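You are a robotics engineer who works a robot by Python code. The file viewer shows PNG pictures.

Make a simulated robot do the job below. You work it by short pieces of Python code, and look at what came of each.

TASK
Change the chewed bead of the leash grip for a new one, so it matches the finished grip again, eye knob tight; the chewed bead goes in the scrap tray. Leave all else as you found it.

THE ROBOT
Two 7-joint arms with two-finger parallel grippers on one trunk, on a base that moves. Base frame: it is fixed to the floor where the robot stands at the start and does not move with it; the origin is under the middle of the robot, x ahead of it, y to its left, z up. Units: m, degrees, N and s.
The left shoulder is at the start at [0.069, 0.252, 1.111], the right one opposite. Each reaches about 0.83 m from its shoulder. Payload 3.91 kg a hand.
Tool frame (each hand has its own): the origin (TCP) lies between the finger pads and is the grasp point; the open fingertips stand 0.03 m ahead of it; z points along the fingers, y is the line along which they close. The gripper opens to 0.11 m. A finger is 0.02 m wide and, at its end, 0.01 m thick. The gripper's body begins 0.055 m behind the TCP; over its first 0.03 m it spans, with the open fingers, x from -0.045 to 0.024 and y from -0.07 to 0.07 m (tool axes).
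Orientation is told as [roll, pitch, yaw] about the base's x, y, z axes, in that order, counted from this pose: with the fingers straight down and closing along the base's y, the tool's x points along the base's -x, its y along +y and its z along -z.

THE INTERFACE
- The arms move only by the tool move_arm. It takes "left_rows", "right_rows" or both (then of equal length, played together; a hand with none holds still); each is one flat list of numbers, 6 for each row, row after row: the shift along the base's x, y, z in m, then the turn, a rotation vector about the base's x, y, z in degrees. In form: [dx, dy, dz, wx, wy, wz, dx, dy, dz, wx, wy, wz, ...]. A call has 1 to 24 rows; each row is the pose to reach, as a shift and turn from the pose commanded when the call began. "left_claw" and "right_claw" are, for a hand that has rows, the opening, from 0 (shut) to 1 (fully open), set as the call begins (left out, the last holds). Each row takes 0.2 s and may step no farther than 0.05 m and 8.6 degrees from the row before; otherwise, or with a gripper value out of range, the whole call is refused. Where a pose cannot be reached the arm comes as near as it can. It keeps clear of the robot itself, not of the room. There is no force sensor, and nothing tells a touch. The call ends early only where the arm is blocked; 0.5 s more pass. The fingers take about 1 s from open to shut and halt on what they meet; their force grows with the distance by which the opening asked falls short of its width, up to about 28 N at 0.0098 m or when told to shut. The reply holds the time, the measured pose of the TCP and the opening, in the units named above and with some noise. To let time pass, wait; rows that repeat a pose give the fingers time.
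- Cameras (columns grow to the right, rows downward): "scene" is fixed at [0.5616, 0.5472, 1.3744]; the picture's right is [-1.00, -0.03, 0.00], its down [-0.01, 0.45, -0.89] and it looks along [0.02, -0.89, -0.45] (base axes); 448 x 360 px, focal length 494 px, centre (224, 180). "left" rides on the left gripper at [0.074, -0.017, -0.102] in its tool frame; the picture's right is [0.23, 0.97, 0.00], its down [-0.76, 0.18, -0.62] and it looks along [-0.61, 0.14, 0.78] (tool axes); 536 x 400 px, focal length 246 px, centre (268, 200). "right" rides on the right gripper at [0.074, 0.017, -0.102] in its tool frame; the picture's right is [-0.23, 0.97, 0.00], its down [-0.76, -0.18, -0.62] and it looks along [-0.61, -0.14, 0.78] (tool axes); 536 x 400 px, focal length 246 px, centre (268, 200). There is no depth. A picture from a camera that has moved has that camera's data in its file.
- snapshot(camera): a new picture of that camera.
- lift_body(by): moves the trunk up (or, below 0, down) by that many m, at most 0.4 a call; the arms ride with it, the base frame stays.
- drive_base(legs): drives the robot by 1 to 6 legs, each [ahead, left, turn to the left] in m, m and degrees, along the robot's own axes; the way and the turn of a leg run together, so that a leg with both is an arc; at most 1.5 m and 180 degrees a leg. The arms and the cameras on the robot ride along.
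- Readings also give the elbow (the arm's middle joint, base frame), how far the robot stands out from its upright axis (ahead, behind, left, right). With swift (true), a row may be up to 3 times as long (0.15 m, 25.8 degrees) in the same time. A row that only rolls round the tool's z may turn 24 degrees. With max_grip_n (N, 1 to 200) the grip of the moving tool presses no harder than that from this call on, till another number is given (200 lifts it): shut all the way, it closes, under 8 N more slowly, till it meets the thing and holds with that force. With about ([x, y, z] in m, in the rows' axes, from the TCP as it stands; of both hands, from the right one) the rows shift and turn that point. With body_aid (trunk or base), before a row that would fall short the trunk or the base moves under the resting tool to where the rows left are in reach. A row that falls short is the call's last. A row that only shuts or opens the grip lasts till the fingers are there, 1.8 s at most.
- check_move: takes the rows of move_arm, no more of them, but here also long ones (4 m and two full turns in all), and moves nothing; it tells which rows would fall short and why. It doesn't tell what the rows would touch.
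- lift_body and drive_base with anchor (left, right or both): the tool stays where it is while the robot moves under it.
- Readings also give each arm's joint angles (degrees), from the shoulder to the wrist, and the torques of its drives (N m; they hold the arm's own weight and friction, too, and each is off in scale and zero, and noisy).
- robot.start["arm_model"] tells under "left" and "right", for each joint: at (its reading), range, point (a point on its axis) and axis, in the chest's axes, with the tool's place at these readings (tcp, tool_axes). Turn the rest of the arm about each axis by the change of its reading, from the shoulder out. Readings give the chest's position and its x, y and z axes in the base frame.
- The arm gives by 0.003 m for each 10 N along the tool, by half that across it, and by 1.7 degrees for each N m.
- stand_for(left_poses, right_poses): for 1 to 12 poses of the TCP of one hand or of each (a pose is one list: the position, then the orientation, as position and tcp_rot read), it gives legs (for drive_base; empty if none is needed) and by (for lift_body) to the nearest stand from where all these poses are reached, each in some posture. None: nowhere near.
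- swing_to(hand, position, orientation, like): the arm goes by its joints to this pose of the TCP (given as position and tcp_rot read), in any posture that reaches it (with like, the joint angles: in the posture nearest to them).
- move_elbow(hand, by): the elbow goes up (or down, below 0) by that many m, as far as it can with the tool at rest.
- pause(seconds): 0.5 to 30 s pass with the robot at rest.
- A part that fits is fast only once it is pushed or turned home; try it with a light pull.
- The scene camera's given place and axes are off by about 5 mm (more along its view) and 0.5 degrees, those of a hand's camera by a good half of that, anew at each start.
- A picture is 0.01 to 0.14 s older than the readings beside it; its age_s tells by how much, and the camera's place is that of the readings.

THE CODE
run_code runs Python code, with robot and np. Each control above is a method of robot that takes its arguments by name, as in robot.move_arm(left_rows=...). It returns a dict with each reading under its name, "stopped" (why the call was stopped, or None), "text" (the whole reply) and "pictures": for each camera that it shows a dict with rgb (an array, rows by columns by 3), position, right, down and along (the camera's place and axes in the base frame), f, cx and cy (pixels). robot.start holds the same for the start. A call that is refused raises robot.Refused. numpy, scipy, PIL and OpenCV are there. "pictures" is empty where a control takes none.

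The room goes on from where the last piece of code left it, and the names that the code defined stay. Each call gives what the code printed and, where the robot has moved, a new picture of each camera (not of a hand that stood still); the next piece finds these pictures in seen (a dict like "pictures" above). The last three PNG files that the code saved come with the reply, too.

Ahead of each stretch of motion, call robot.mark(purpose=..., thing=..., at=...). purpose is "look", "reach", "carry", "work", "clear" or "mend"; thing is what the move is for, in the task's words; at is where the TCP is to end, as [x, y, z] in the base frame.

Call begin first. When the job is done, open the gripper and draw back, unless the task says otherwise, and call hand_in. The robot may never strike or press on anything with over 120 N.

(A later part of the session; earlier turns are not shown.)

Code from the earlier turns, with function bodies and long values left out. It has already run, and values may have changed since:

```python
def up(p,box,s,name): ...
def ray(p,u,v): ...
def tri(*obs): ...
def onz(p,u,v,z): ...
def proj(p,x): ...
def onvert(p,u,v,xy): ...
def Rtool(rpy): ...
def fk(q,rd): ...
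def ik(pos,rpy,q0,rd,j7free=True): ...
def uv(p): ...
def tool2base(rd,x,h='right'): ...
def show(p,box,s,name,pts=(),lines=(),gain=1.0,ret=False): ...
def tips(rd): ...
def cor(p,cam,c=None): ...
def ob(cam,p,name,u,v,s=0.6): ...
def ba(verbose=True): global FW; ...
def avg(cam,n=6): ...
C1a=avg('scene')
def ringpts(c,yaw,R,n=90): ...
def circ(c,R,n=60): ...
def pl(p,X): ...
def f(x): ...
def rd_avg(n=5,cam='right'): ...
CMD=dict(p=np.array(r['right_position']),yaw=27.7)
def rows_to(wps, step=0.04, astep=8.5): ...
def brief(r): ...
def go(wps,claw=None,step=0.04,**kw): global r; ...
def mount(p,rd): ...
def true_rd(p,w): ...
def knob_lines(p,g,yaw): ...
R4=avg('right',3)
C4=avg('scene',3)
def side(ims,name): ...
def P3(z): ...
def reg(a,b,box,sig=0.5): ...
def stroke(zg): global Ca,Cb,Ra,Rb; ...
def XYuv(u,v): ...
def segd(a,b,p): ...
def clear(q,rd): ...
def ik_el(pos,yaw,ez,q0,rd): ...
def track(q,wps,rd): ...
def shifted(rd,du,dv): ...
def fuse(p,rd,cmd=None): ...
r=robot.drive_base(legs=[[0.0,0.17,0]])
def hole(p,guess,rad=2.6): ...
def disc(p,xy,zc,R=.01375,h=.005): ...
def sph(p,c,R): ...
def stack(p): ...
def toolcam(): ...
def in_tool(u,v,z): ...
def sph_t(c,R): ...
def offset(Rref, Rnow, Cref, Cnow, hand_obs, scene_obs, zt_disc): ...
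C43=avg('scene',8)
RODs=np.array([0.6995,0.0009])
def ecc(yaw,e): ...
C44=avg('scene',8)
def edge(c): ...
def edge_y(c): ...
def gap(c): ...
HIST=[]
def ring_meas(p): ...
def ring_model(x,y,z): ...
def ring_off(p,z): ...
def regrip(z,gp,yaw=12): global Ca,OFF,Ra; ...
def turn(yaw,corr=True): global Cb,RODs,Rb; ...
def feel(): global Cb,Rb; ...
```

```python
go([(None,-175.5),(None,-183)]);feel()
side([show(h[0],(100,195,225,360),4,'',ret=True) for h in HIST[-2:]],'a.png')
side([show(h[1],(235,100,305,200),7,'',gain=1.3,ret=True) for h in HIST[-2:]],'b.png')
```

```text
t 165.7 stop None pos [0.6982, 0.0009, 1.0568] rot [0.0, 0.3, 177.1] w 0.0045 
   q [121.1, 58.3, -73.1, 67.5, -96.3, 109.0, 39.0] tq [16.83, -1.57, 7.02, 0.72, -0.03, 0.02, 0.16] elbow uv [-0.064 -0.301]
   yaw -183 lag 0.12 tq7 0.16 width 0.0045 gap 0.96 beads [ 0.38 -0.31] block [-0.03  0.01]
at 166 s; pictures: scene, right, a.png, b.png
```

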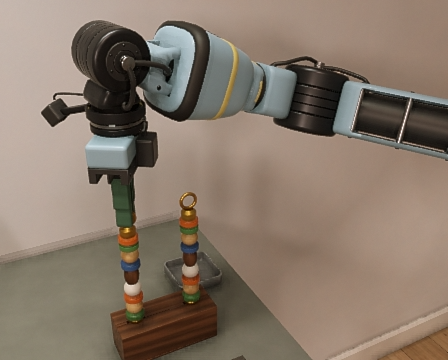

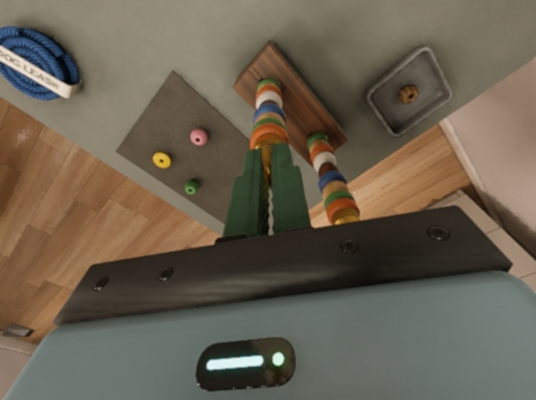

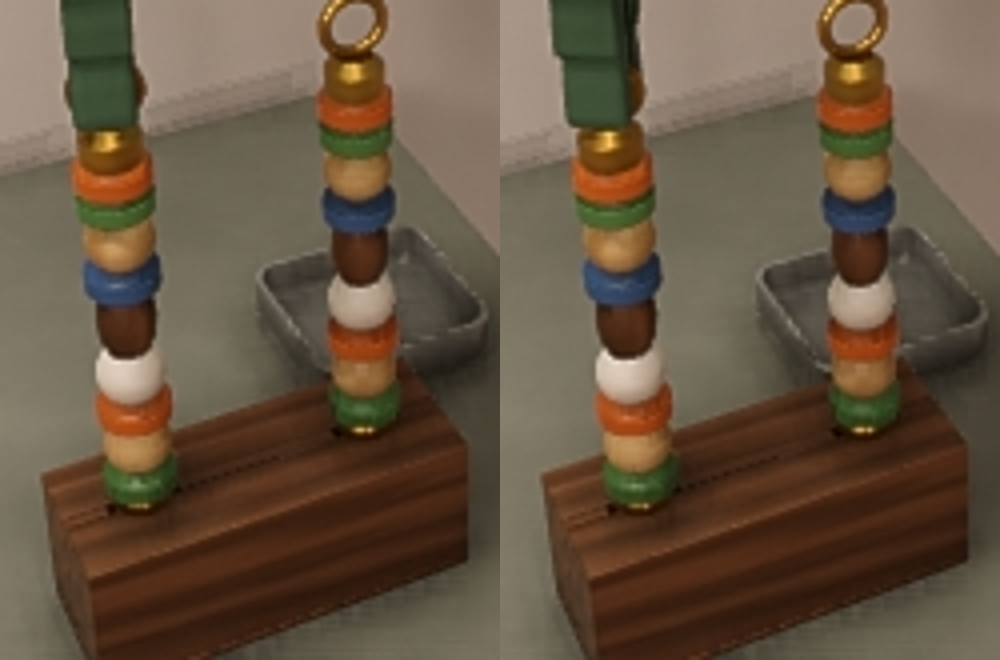

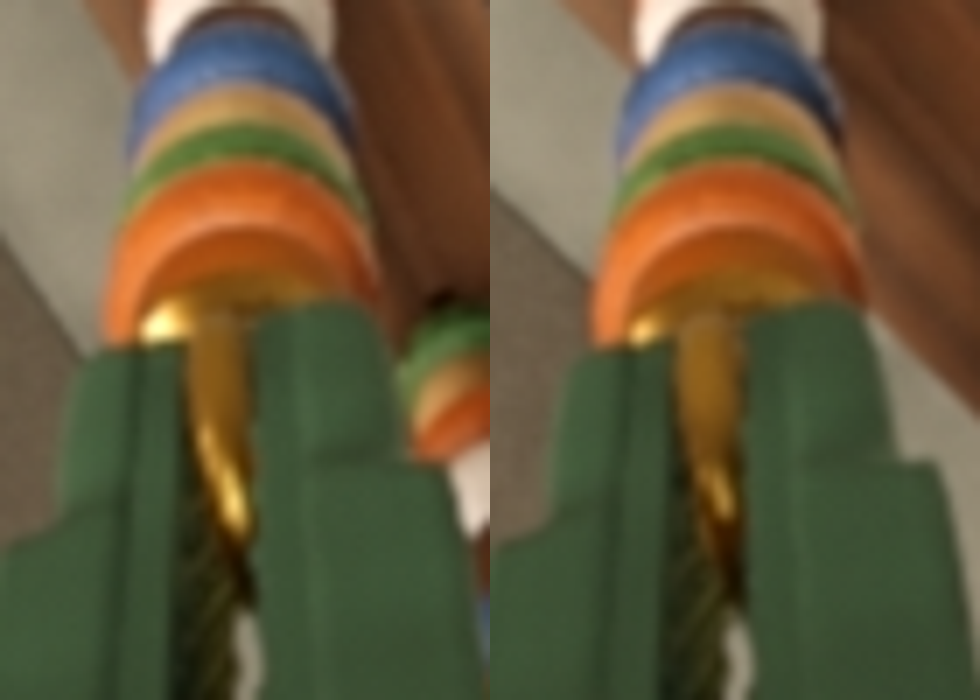

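```python
def hard(): return r['right_joint torques'][6]>0.27 or r['right_gripper_width']>0.0050 or np.abs(reg(C44,Cb,(150,310,222,345))).max()>0.3
for y in(-213,-243,-273,-303):
    go([(None,y)]);feel()
    if hard(): break
side([show(h[0],(100,195,225,360),4,'',ret=True) for h in HIST[-2:]],'a.png')
side([show(h[1],(235,100,305,200),7,'',gain=1.3,ret=True) for h in HIST[-3:]],'b.png')
```

```text
t 166.6 stop None pos [0.698, 0.0006, 1.0567] rot [0.1, 0.1, 147.1] w 0.0045 
   q [120.3, 58.1, -71.7, 67.4, -97.0, 109.6, 68.9] tq [17.02, -0.83, 6.68, 1.19, 0.28, 0.17, 0.15] elbow uv [-0.065 -0.304]
   yaw -213 lag 0.14 tq7 0.15 width 0.0045 gap 0.82 beads [ 0.46 -0.3 ] block [-0.04 -0.03]
t 167.4 stop None pos [0.6989, -0.0005, 1.0565] rot [-0.1, 0.1, 117.6] w 0.0046 
   q [119.4, 58.1, -70.1, 67.7, -97.7, 110.2, 98.6] tq [16.83, -1.23, 6.68, 1.8, 0.23, 0.42, 0.29] elbow uv [-0.063 -0.302]
   yaw -243 lag 0.57 tq7 0.29 width 0.0046 gap 0.3 beads [ 0.57 -0.33] block [ 0.02 -0.08]
at 167 s; pictures: scene, right, a.png, b.png
```

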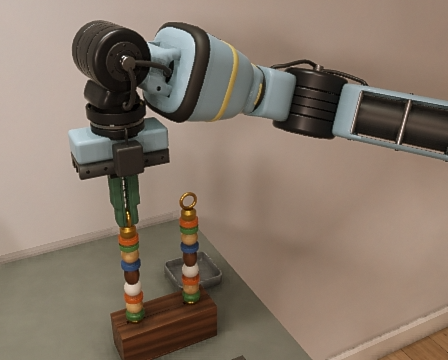

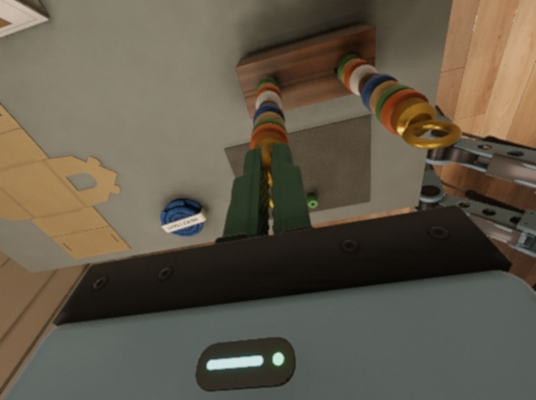

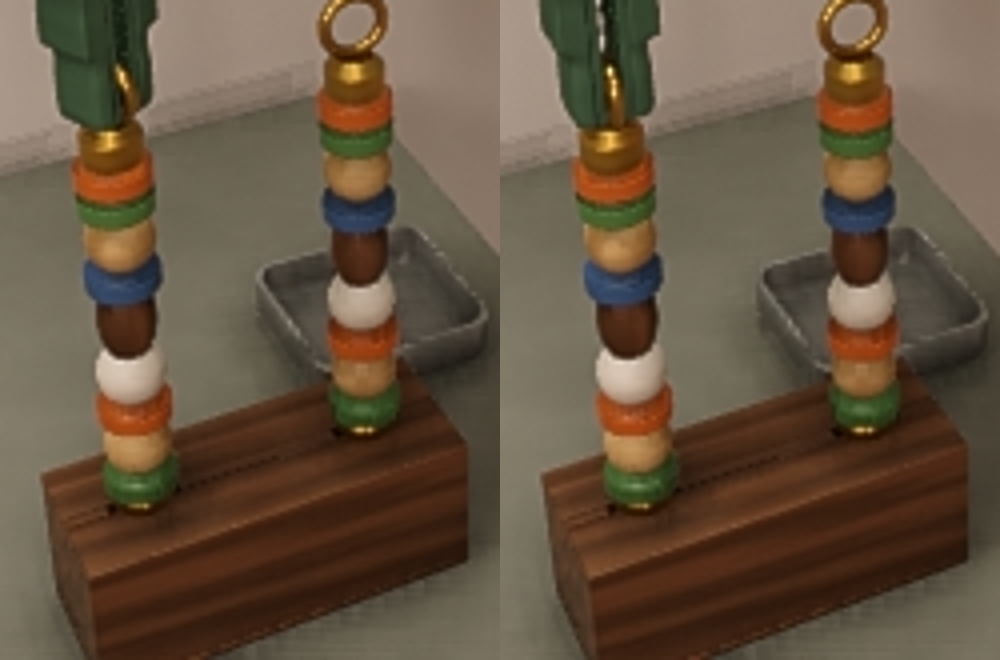

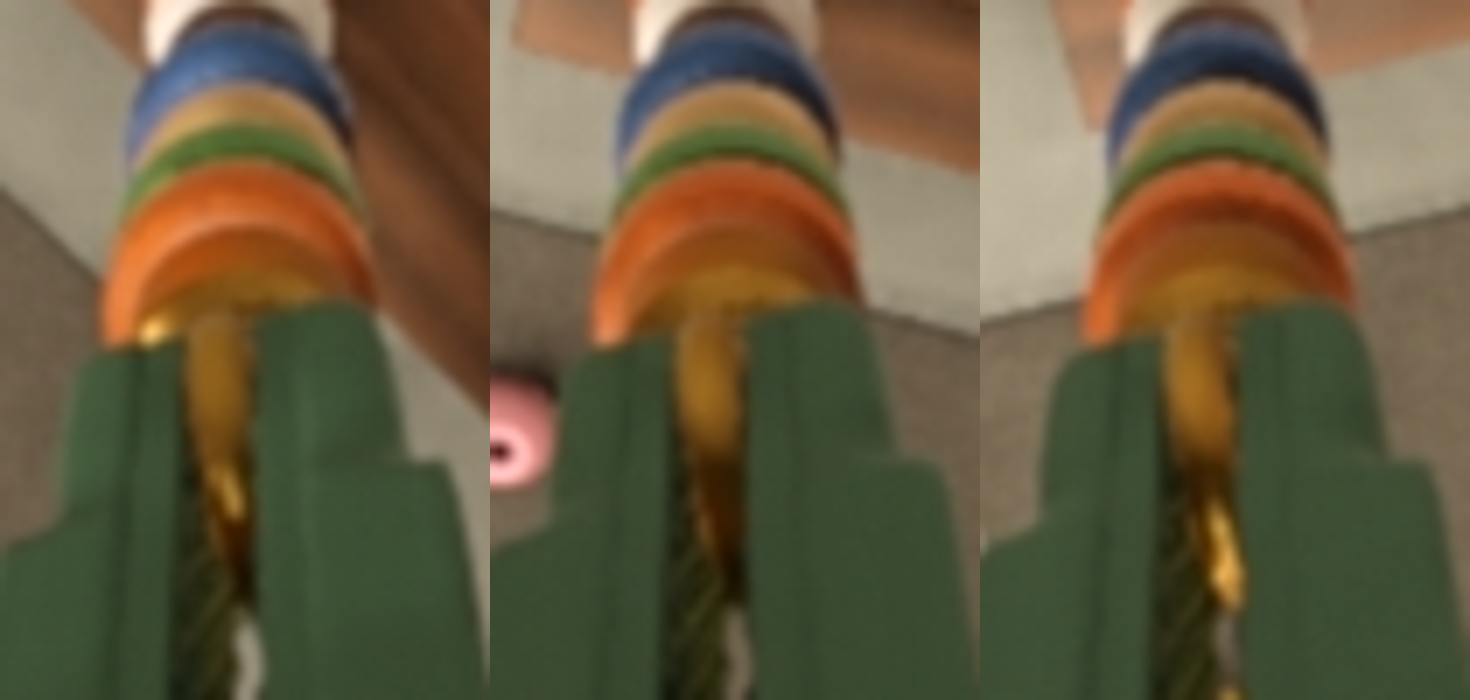

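```python
def hard(): return r['right_joint torques'][6]>0.42 or r['right_gripper_width']>0.0051 or np.abs(reg(C44,Cb,(150,310,222,345))).max()>0.3
for y in(-251,-259):
    go([(None,y)]);feel()
    if hard(): break
side([show(h[0],(100,195,225,360),4,'',ret=True) for h in HIST[-3:]],'a.png')
side([show(h[1],(235,100,305,200),7,'',gain=1.3,ret=True) for h in HIST[-3:]],'b.png')
```

```text
t 167.9 stop None pos [0.6986, -0.0003, 1.0565] rot [-0.1, 0.2, 109.6] w 0.0046 
   q [119.2, 58.1, -69.8, 67.8, -97.9, 110.2, 106.7] tq [16.79, -1.05, 7.0, 1.62, 0.21, -0.12, 0.4] elbow uv [-0.063 -0.302]
   yaw -251 lag 0.53 tq7 0.4 width 0.0046 gap 0.45 beads [ 0.63 -0.29] block [ 0.02 -0.08]
t 168.6 stop None pos [0.6989, -0.0001, 1.0565] rot [-0.1, 0.1, 101.4] w 0.0046 
   q [118.9, 57.9, -69.4, 67.6, -98.1, 110.4, 114.8] tq [17.11, -1.39, 7.38, 1.13, 0.28, -0.13, 0.3] elbow uv [-0.062 -0.303]
   yaw -259 lag 0.41 tq7 0.3 width 0.0046 gap 0.49 beads [ 0.51 -0.22] block [ 0.01 -0.08]
at 169 s; pictures: scene, right, a.png, b.png
```

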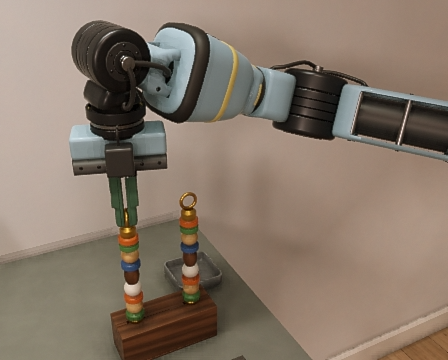

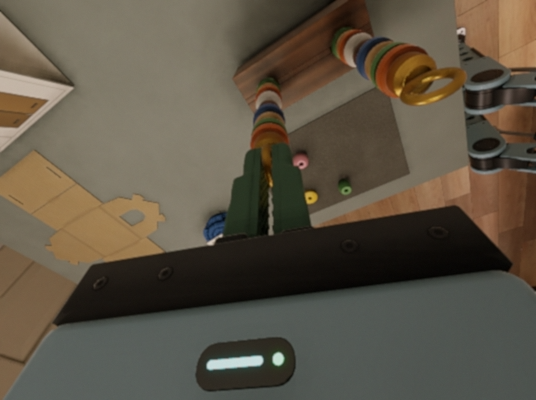

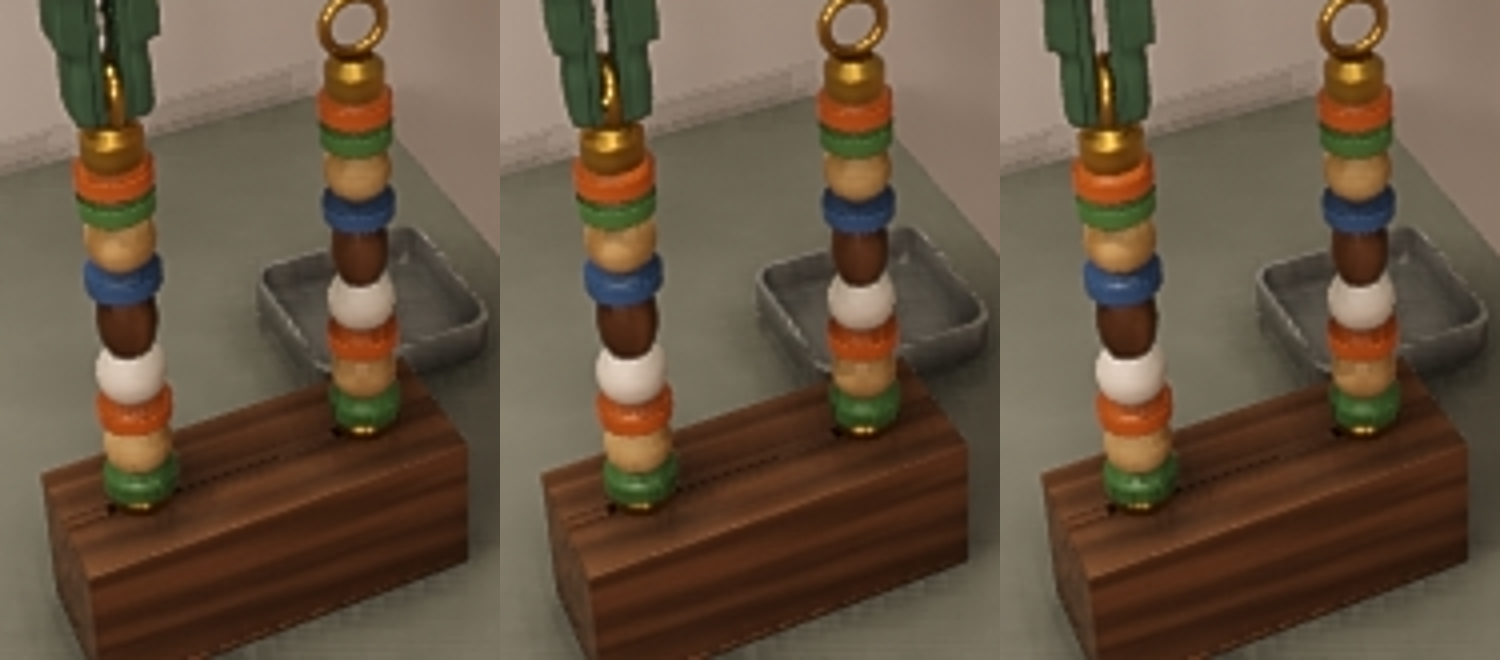

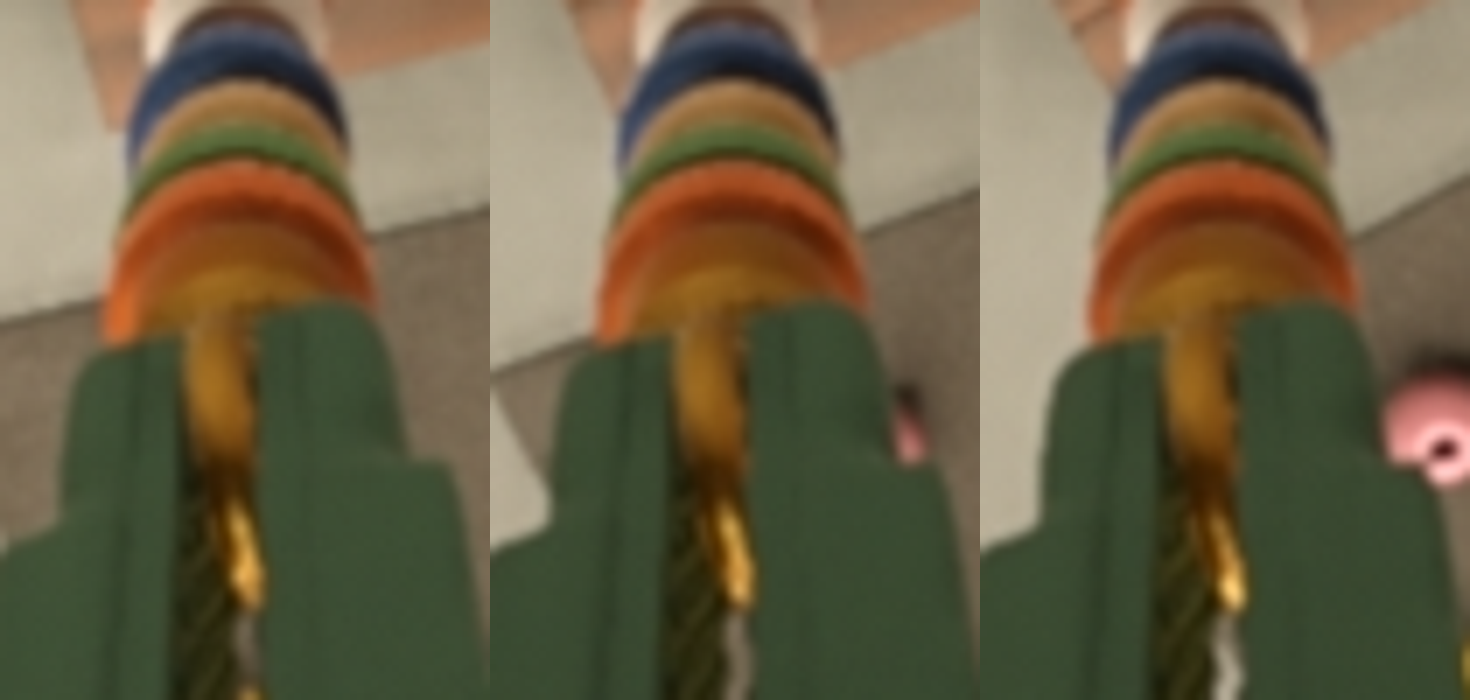

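```python
def hard(): return r['right_joint torques'][6]>0.5 or r['right_gripper_width']>0.0051 or np.abs(reg(C44,Cb,(150,310,222,345))).max()>0.3
for y in(-271,-283,-295,-305):
    go([(None,y)]);feel()
    if hard(): break
side([show(h[0],(100,195,225,360),4,'',ret=True) for h in HIST[-3:]],'a.png')
side([show(h[1],(235,100,305,200),7,'',gain=1.3,ret=True) for h in HIST[-3:]],'b.png')
```

```text
t 169.5 stop None pos [0.6989, 0.0005, 1.0574] rot [-0.2, 0.2, 89.4] w 0.0046 
   q [122.2, 58.2, -73.3, 67.4, -96.2, 109.7, 126.8] tq [16.88, -1.22, 7.54, 1.73, 0.14, -0.24, 0.28] elbow uv [-0.064 -0.302]
   yaw -271 lag 0.37 tq7 0.28 width 0.0046 gap 0.33 beads [ 0.37 -0.17] block [-0.04 -0.05]
t 170.0 stop None pos [0.699, 0.0001, 1.0573] rot [-0.1, 0.0, 77.9] w 0.0047 
   q [121.9, 58.2, -72.6, 67.4, -96.4, 109.9, 138.3] tq [16.77, -1.5, 7.01, 0.93, 0.03, -0.1, 0.41] elbow uv [-0.063 -0.302]
   yaw -283 lag 0.89 tq7 0.41 width 0.0047 gap 0.42 beads [ 0.32 -0.23] block [-0.   -0.04]
t 170.5 stop None pos [0.6988, 0.0004, 1.0573] rot [-0.2, 0.0, 65.9] w 0.0053 
   q [121.5, 58.2, -72.0, 67.8, -96.8, 110.0, 150.6] tq [16.57, -1.02, 7.32, 1.27, 0.35, 0.14, 0.43] elbow uv [-0.064 -0.302]
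   yaw -295 lag 0.78 tq7 0.43 width 0.0053 gap 0.44 beads [ 0.34 -0.2 ] block [-0.01 -0.03]
at 171 s; pictures: scene, right, a.png, b.png
```

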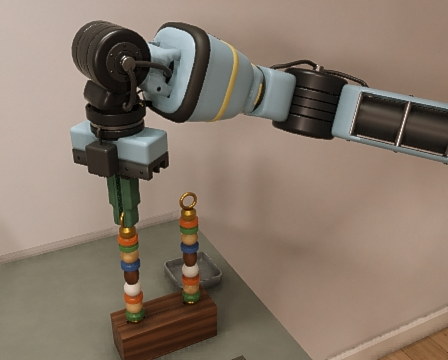

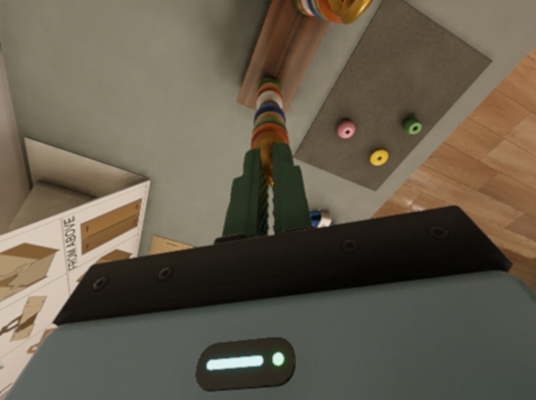

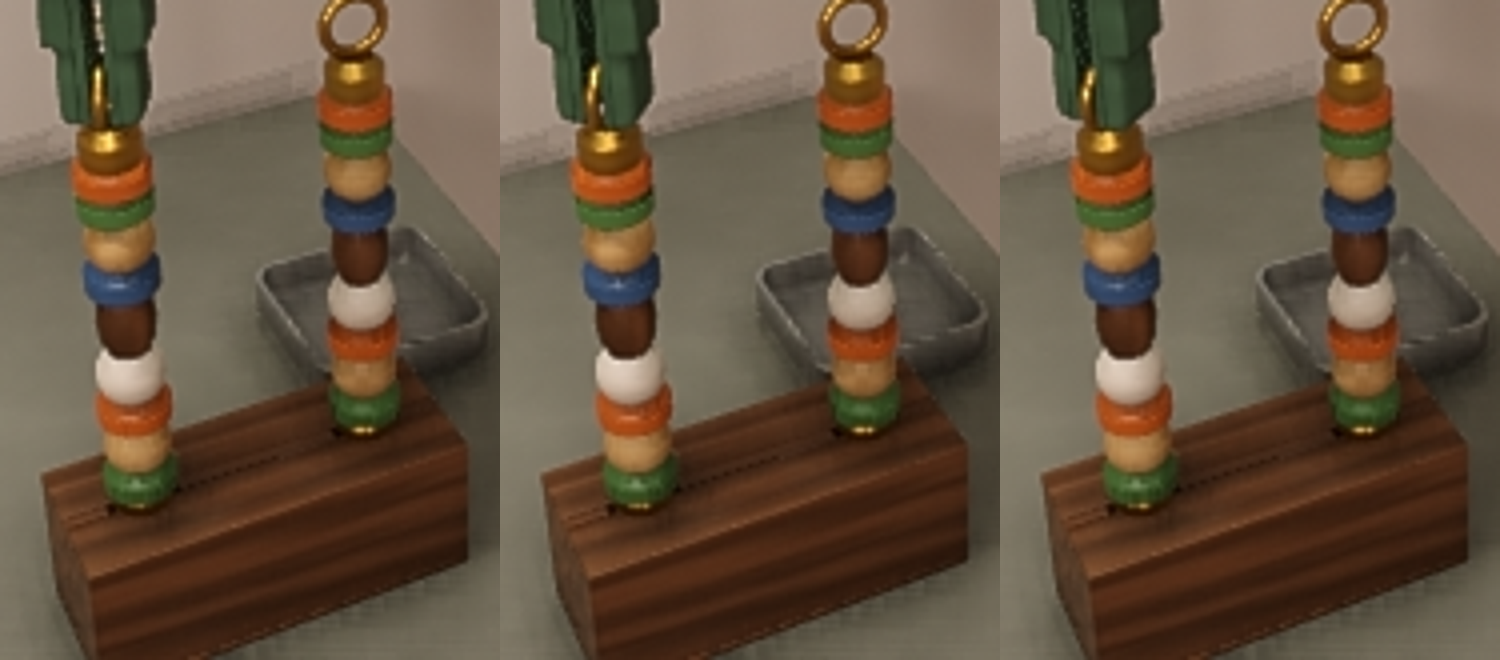

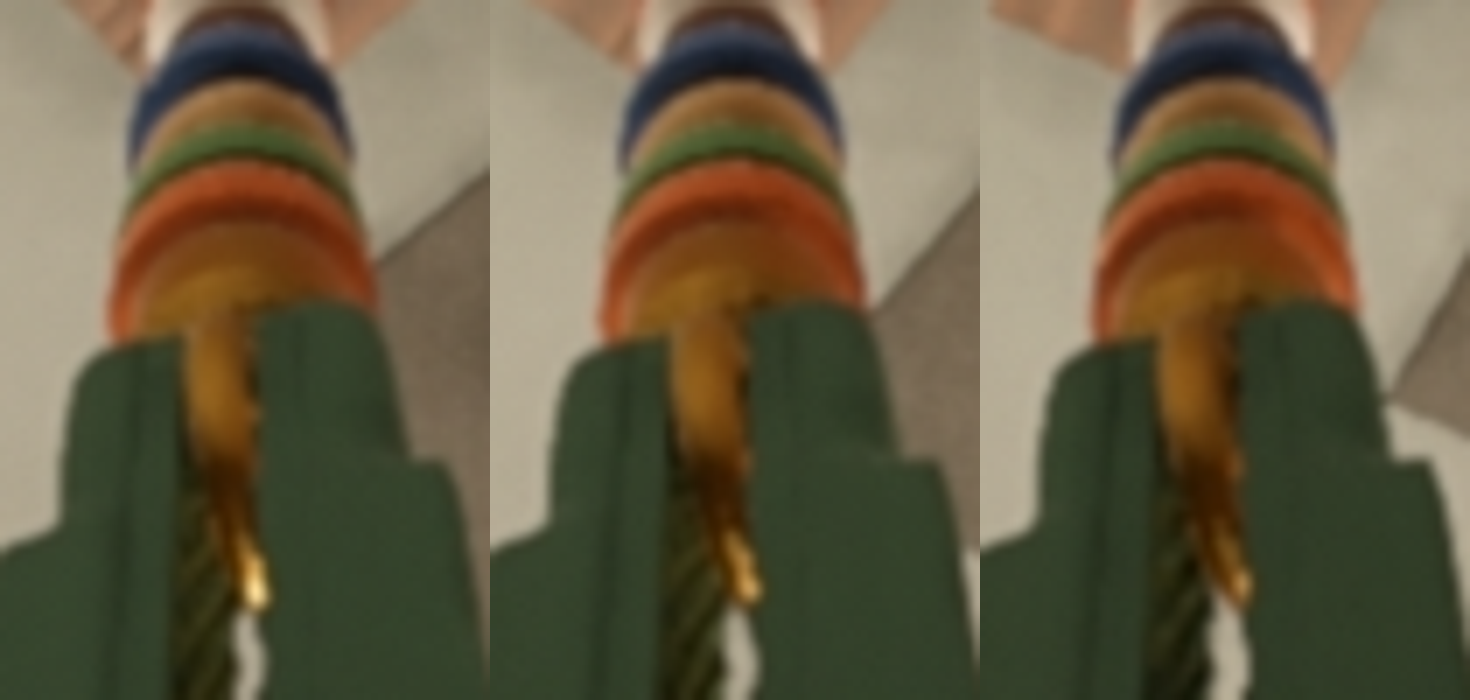

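```python
END=[*XYuv(.12,-.17),1.105]
wps=[(None,None),([*RODs,1.098],None,0.021),(END,None,0.042)]
rows,_,_=rows_to(wps);ck=robot.check_move(right_rows=[float(v) for x in rows for v in x])['text'];print(ck)
if 'every row' in ck:
    robot.mark(purpose="clear",thing="eye knob",at=END)
    go(wps,claw=1.0)
    CF=avg('scene',10);RF=avg('right',4)
    side([show(c,(100,185,230,360),5.5,'',gain=1.1,ret=True) for c in(C1a,CF)],'a.png')
    for n,b in dict(block=(150,310,222,345),finished=(178,195,200,290),tray=(202,255,224,290),lower=(118,262,144,312),discs=(117,240,138,252),knob=(118,227,136,239)).items(): print(n,reg(C1a,CF,b))
    print('gap',gap(CF),gap(C1a))
```

```text
right hand would fall short: row 7 (row 7: joint 1, 7 at its end (1 is at the shoulder); short by 0.027 m and 0.0 degrees; another posture of the arm reaches the last pose; with body_aid the robot looks for a place from which the rows are in reach)
at 171 s; pictures: scene
```

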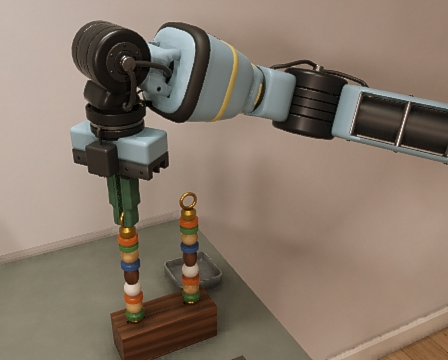

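```python
END=[*XYuv(.17,-.15),1.10]
wps=[(None,None),([*RODs,1.098],None,0.021),(END,-253,0.04)]
rows,_,_=rows_to(wps);ck=robot.check_move(right_rows=[float(v) for x in rows for v in x])['text'];print(ck)
if 'every row' in ck:
    robot.mark(purpose="clear",thing="eye knob",at=END)
    go(wps,claw=1.0)
    CF=avg('scene',10);RF=avg('right',4)
    side([show(c,(100,185,230,360),5.5,'',gain=1.1,ret=True) for c in(C1a,CF)],'a.png')
    for n,b in dict(block=(150,310,222,345),finished=(178,195,200,290),tray=(202,255,224,290),lower=(118,262,144,312),discs=(117,240,138,252),knob=(118,227,136,239)).items(): print(n,reg(C1a,CF,b))
    print('gap',gap(CF),gap(C1a))
```

```text
every row is in reach
t 173.5 stop None pos [0.583, 0.0972, 1.1004] rot [-0.2, 0.4, 107.3] w 0.11 
   q [135.9, 59.0, -85.6, 94.8, -79.1, 108.9, 138.4] tq [15.65, -3.74, 8.2, -0.74, 0.03, -0.01, -0.01] elbow uv [-0.075 -0.303]
block [-0.06  0.05]
finished [-0.04  0.01]
tray [-0.18 -0.01]
lower [0.14 0.12]
discs [-0.12  0.05]
knob [0.26 0.12]
gap 0.1 0.44
at 173 s; pictures: scene, right, a.png
```

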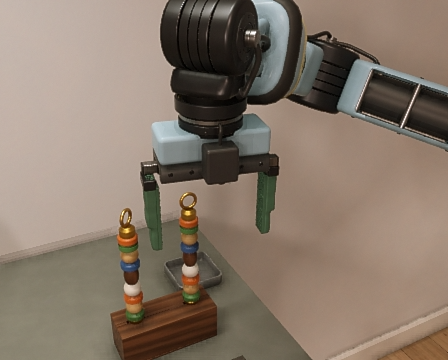

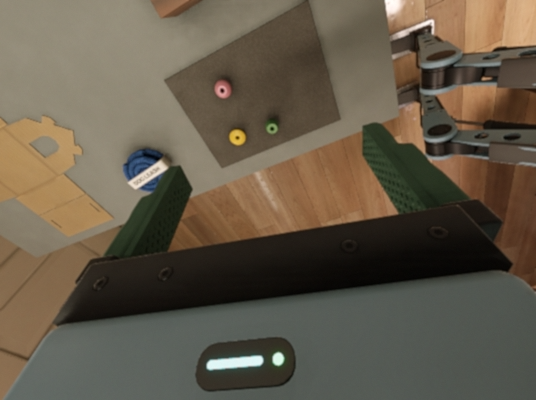

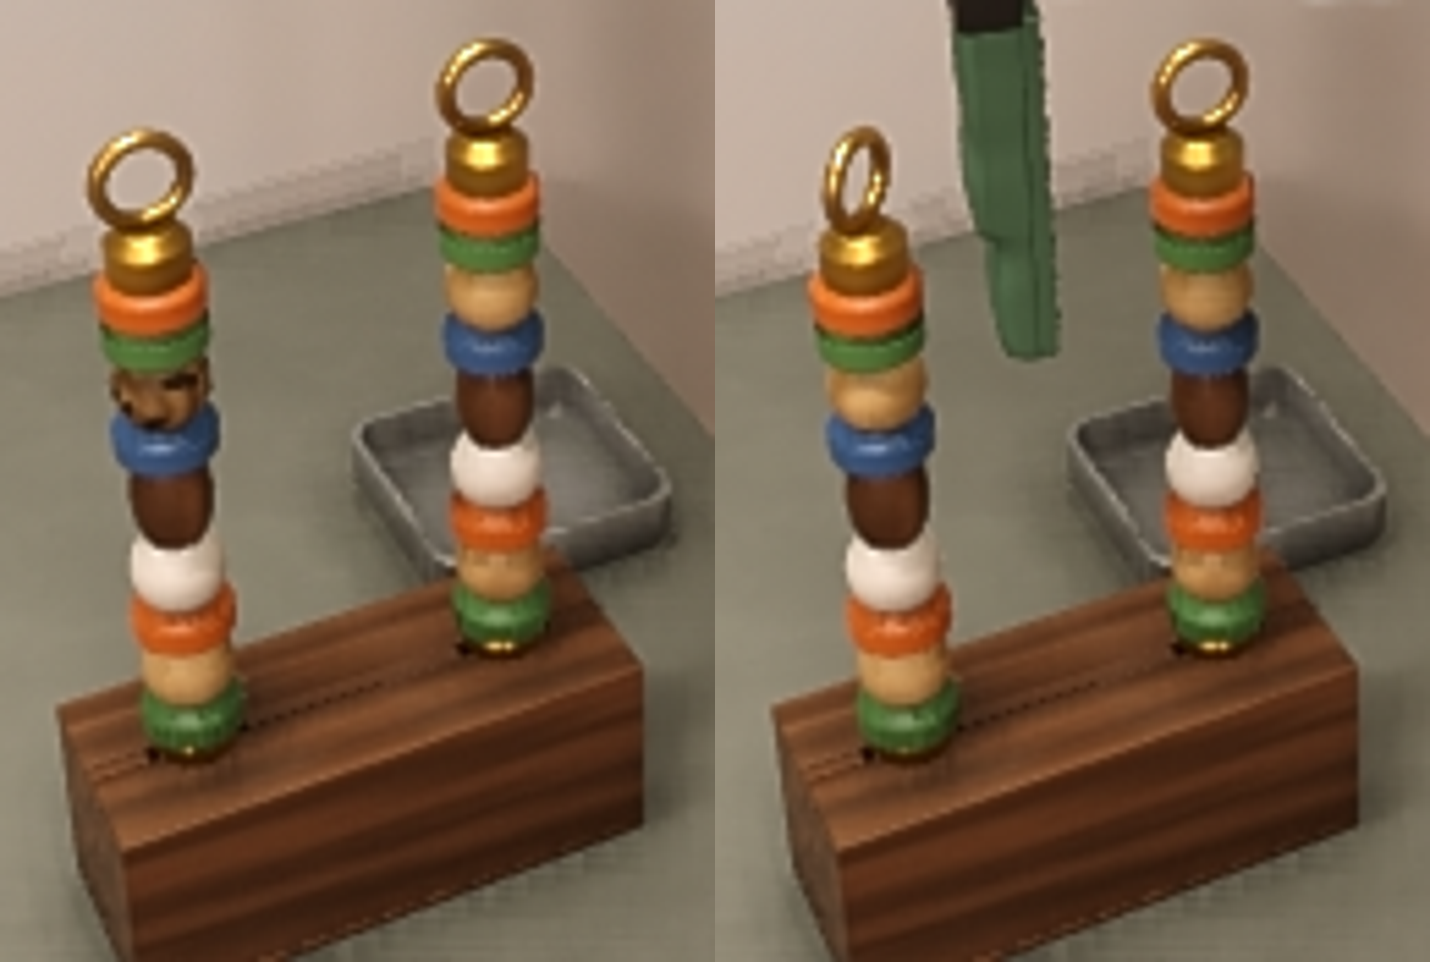

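Request:
hand_in()

```text
Handed in.
```

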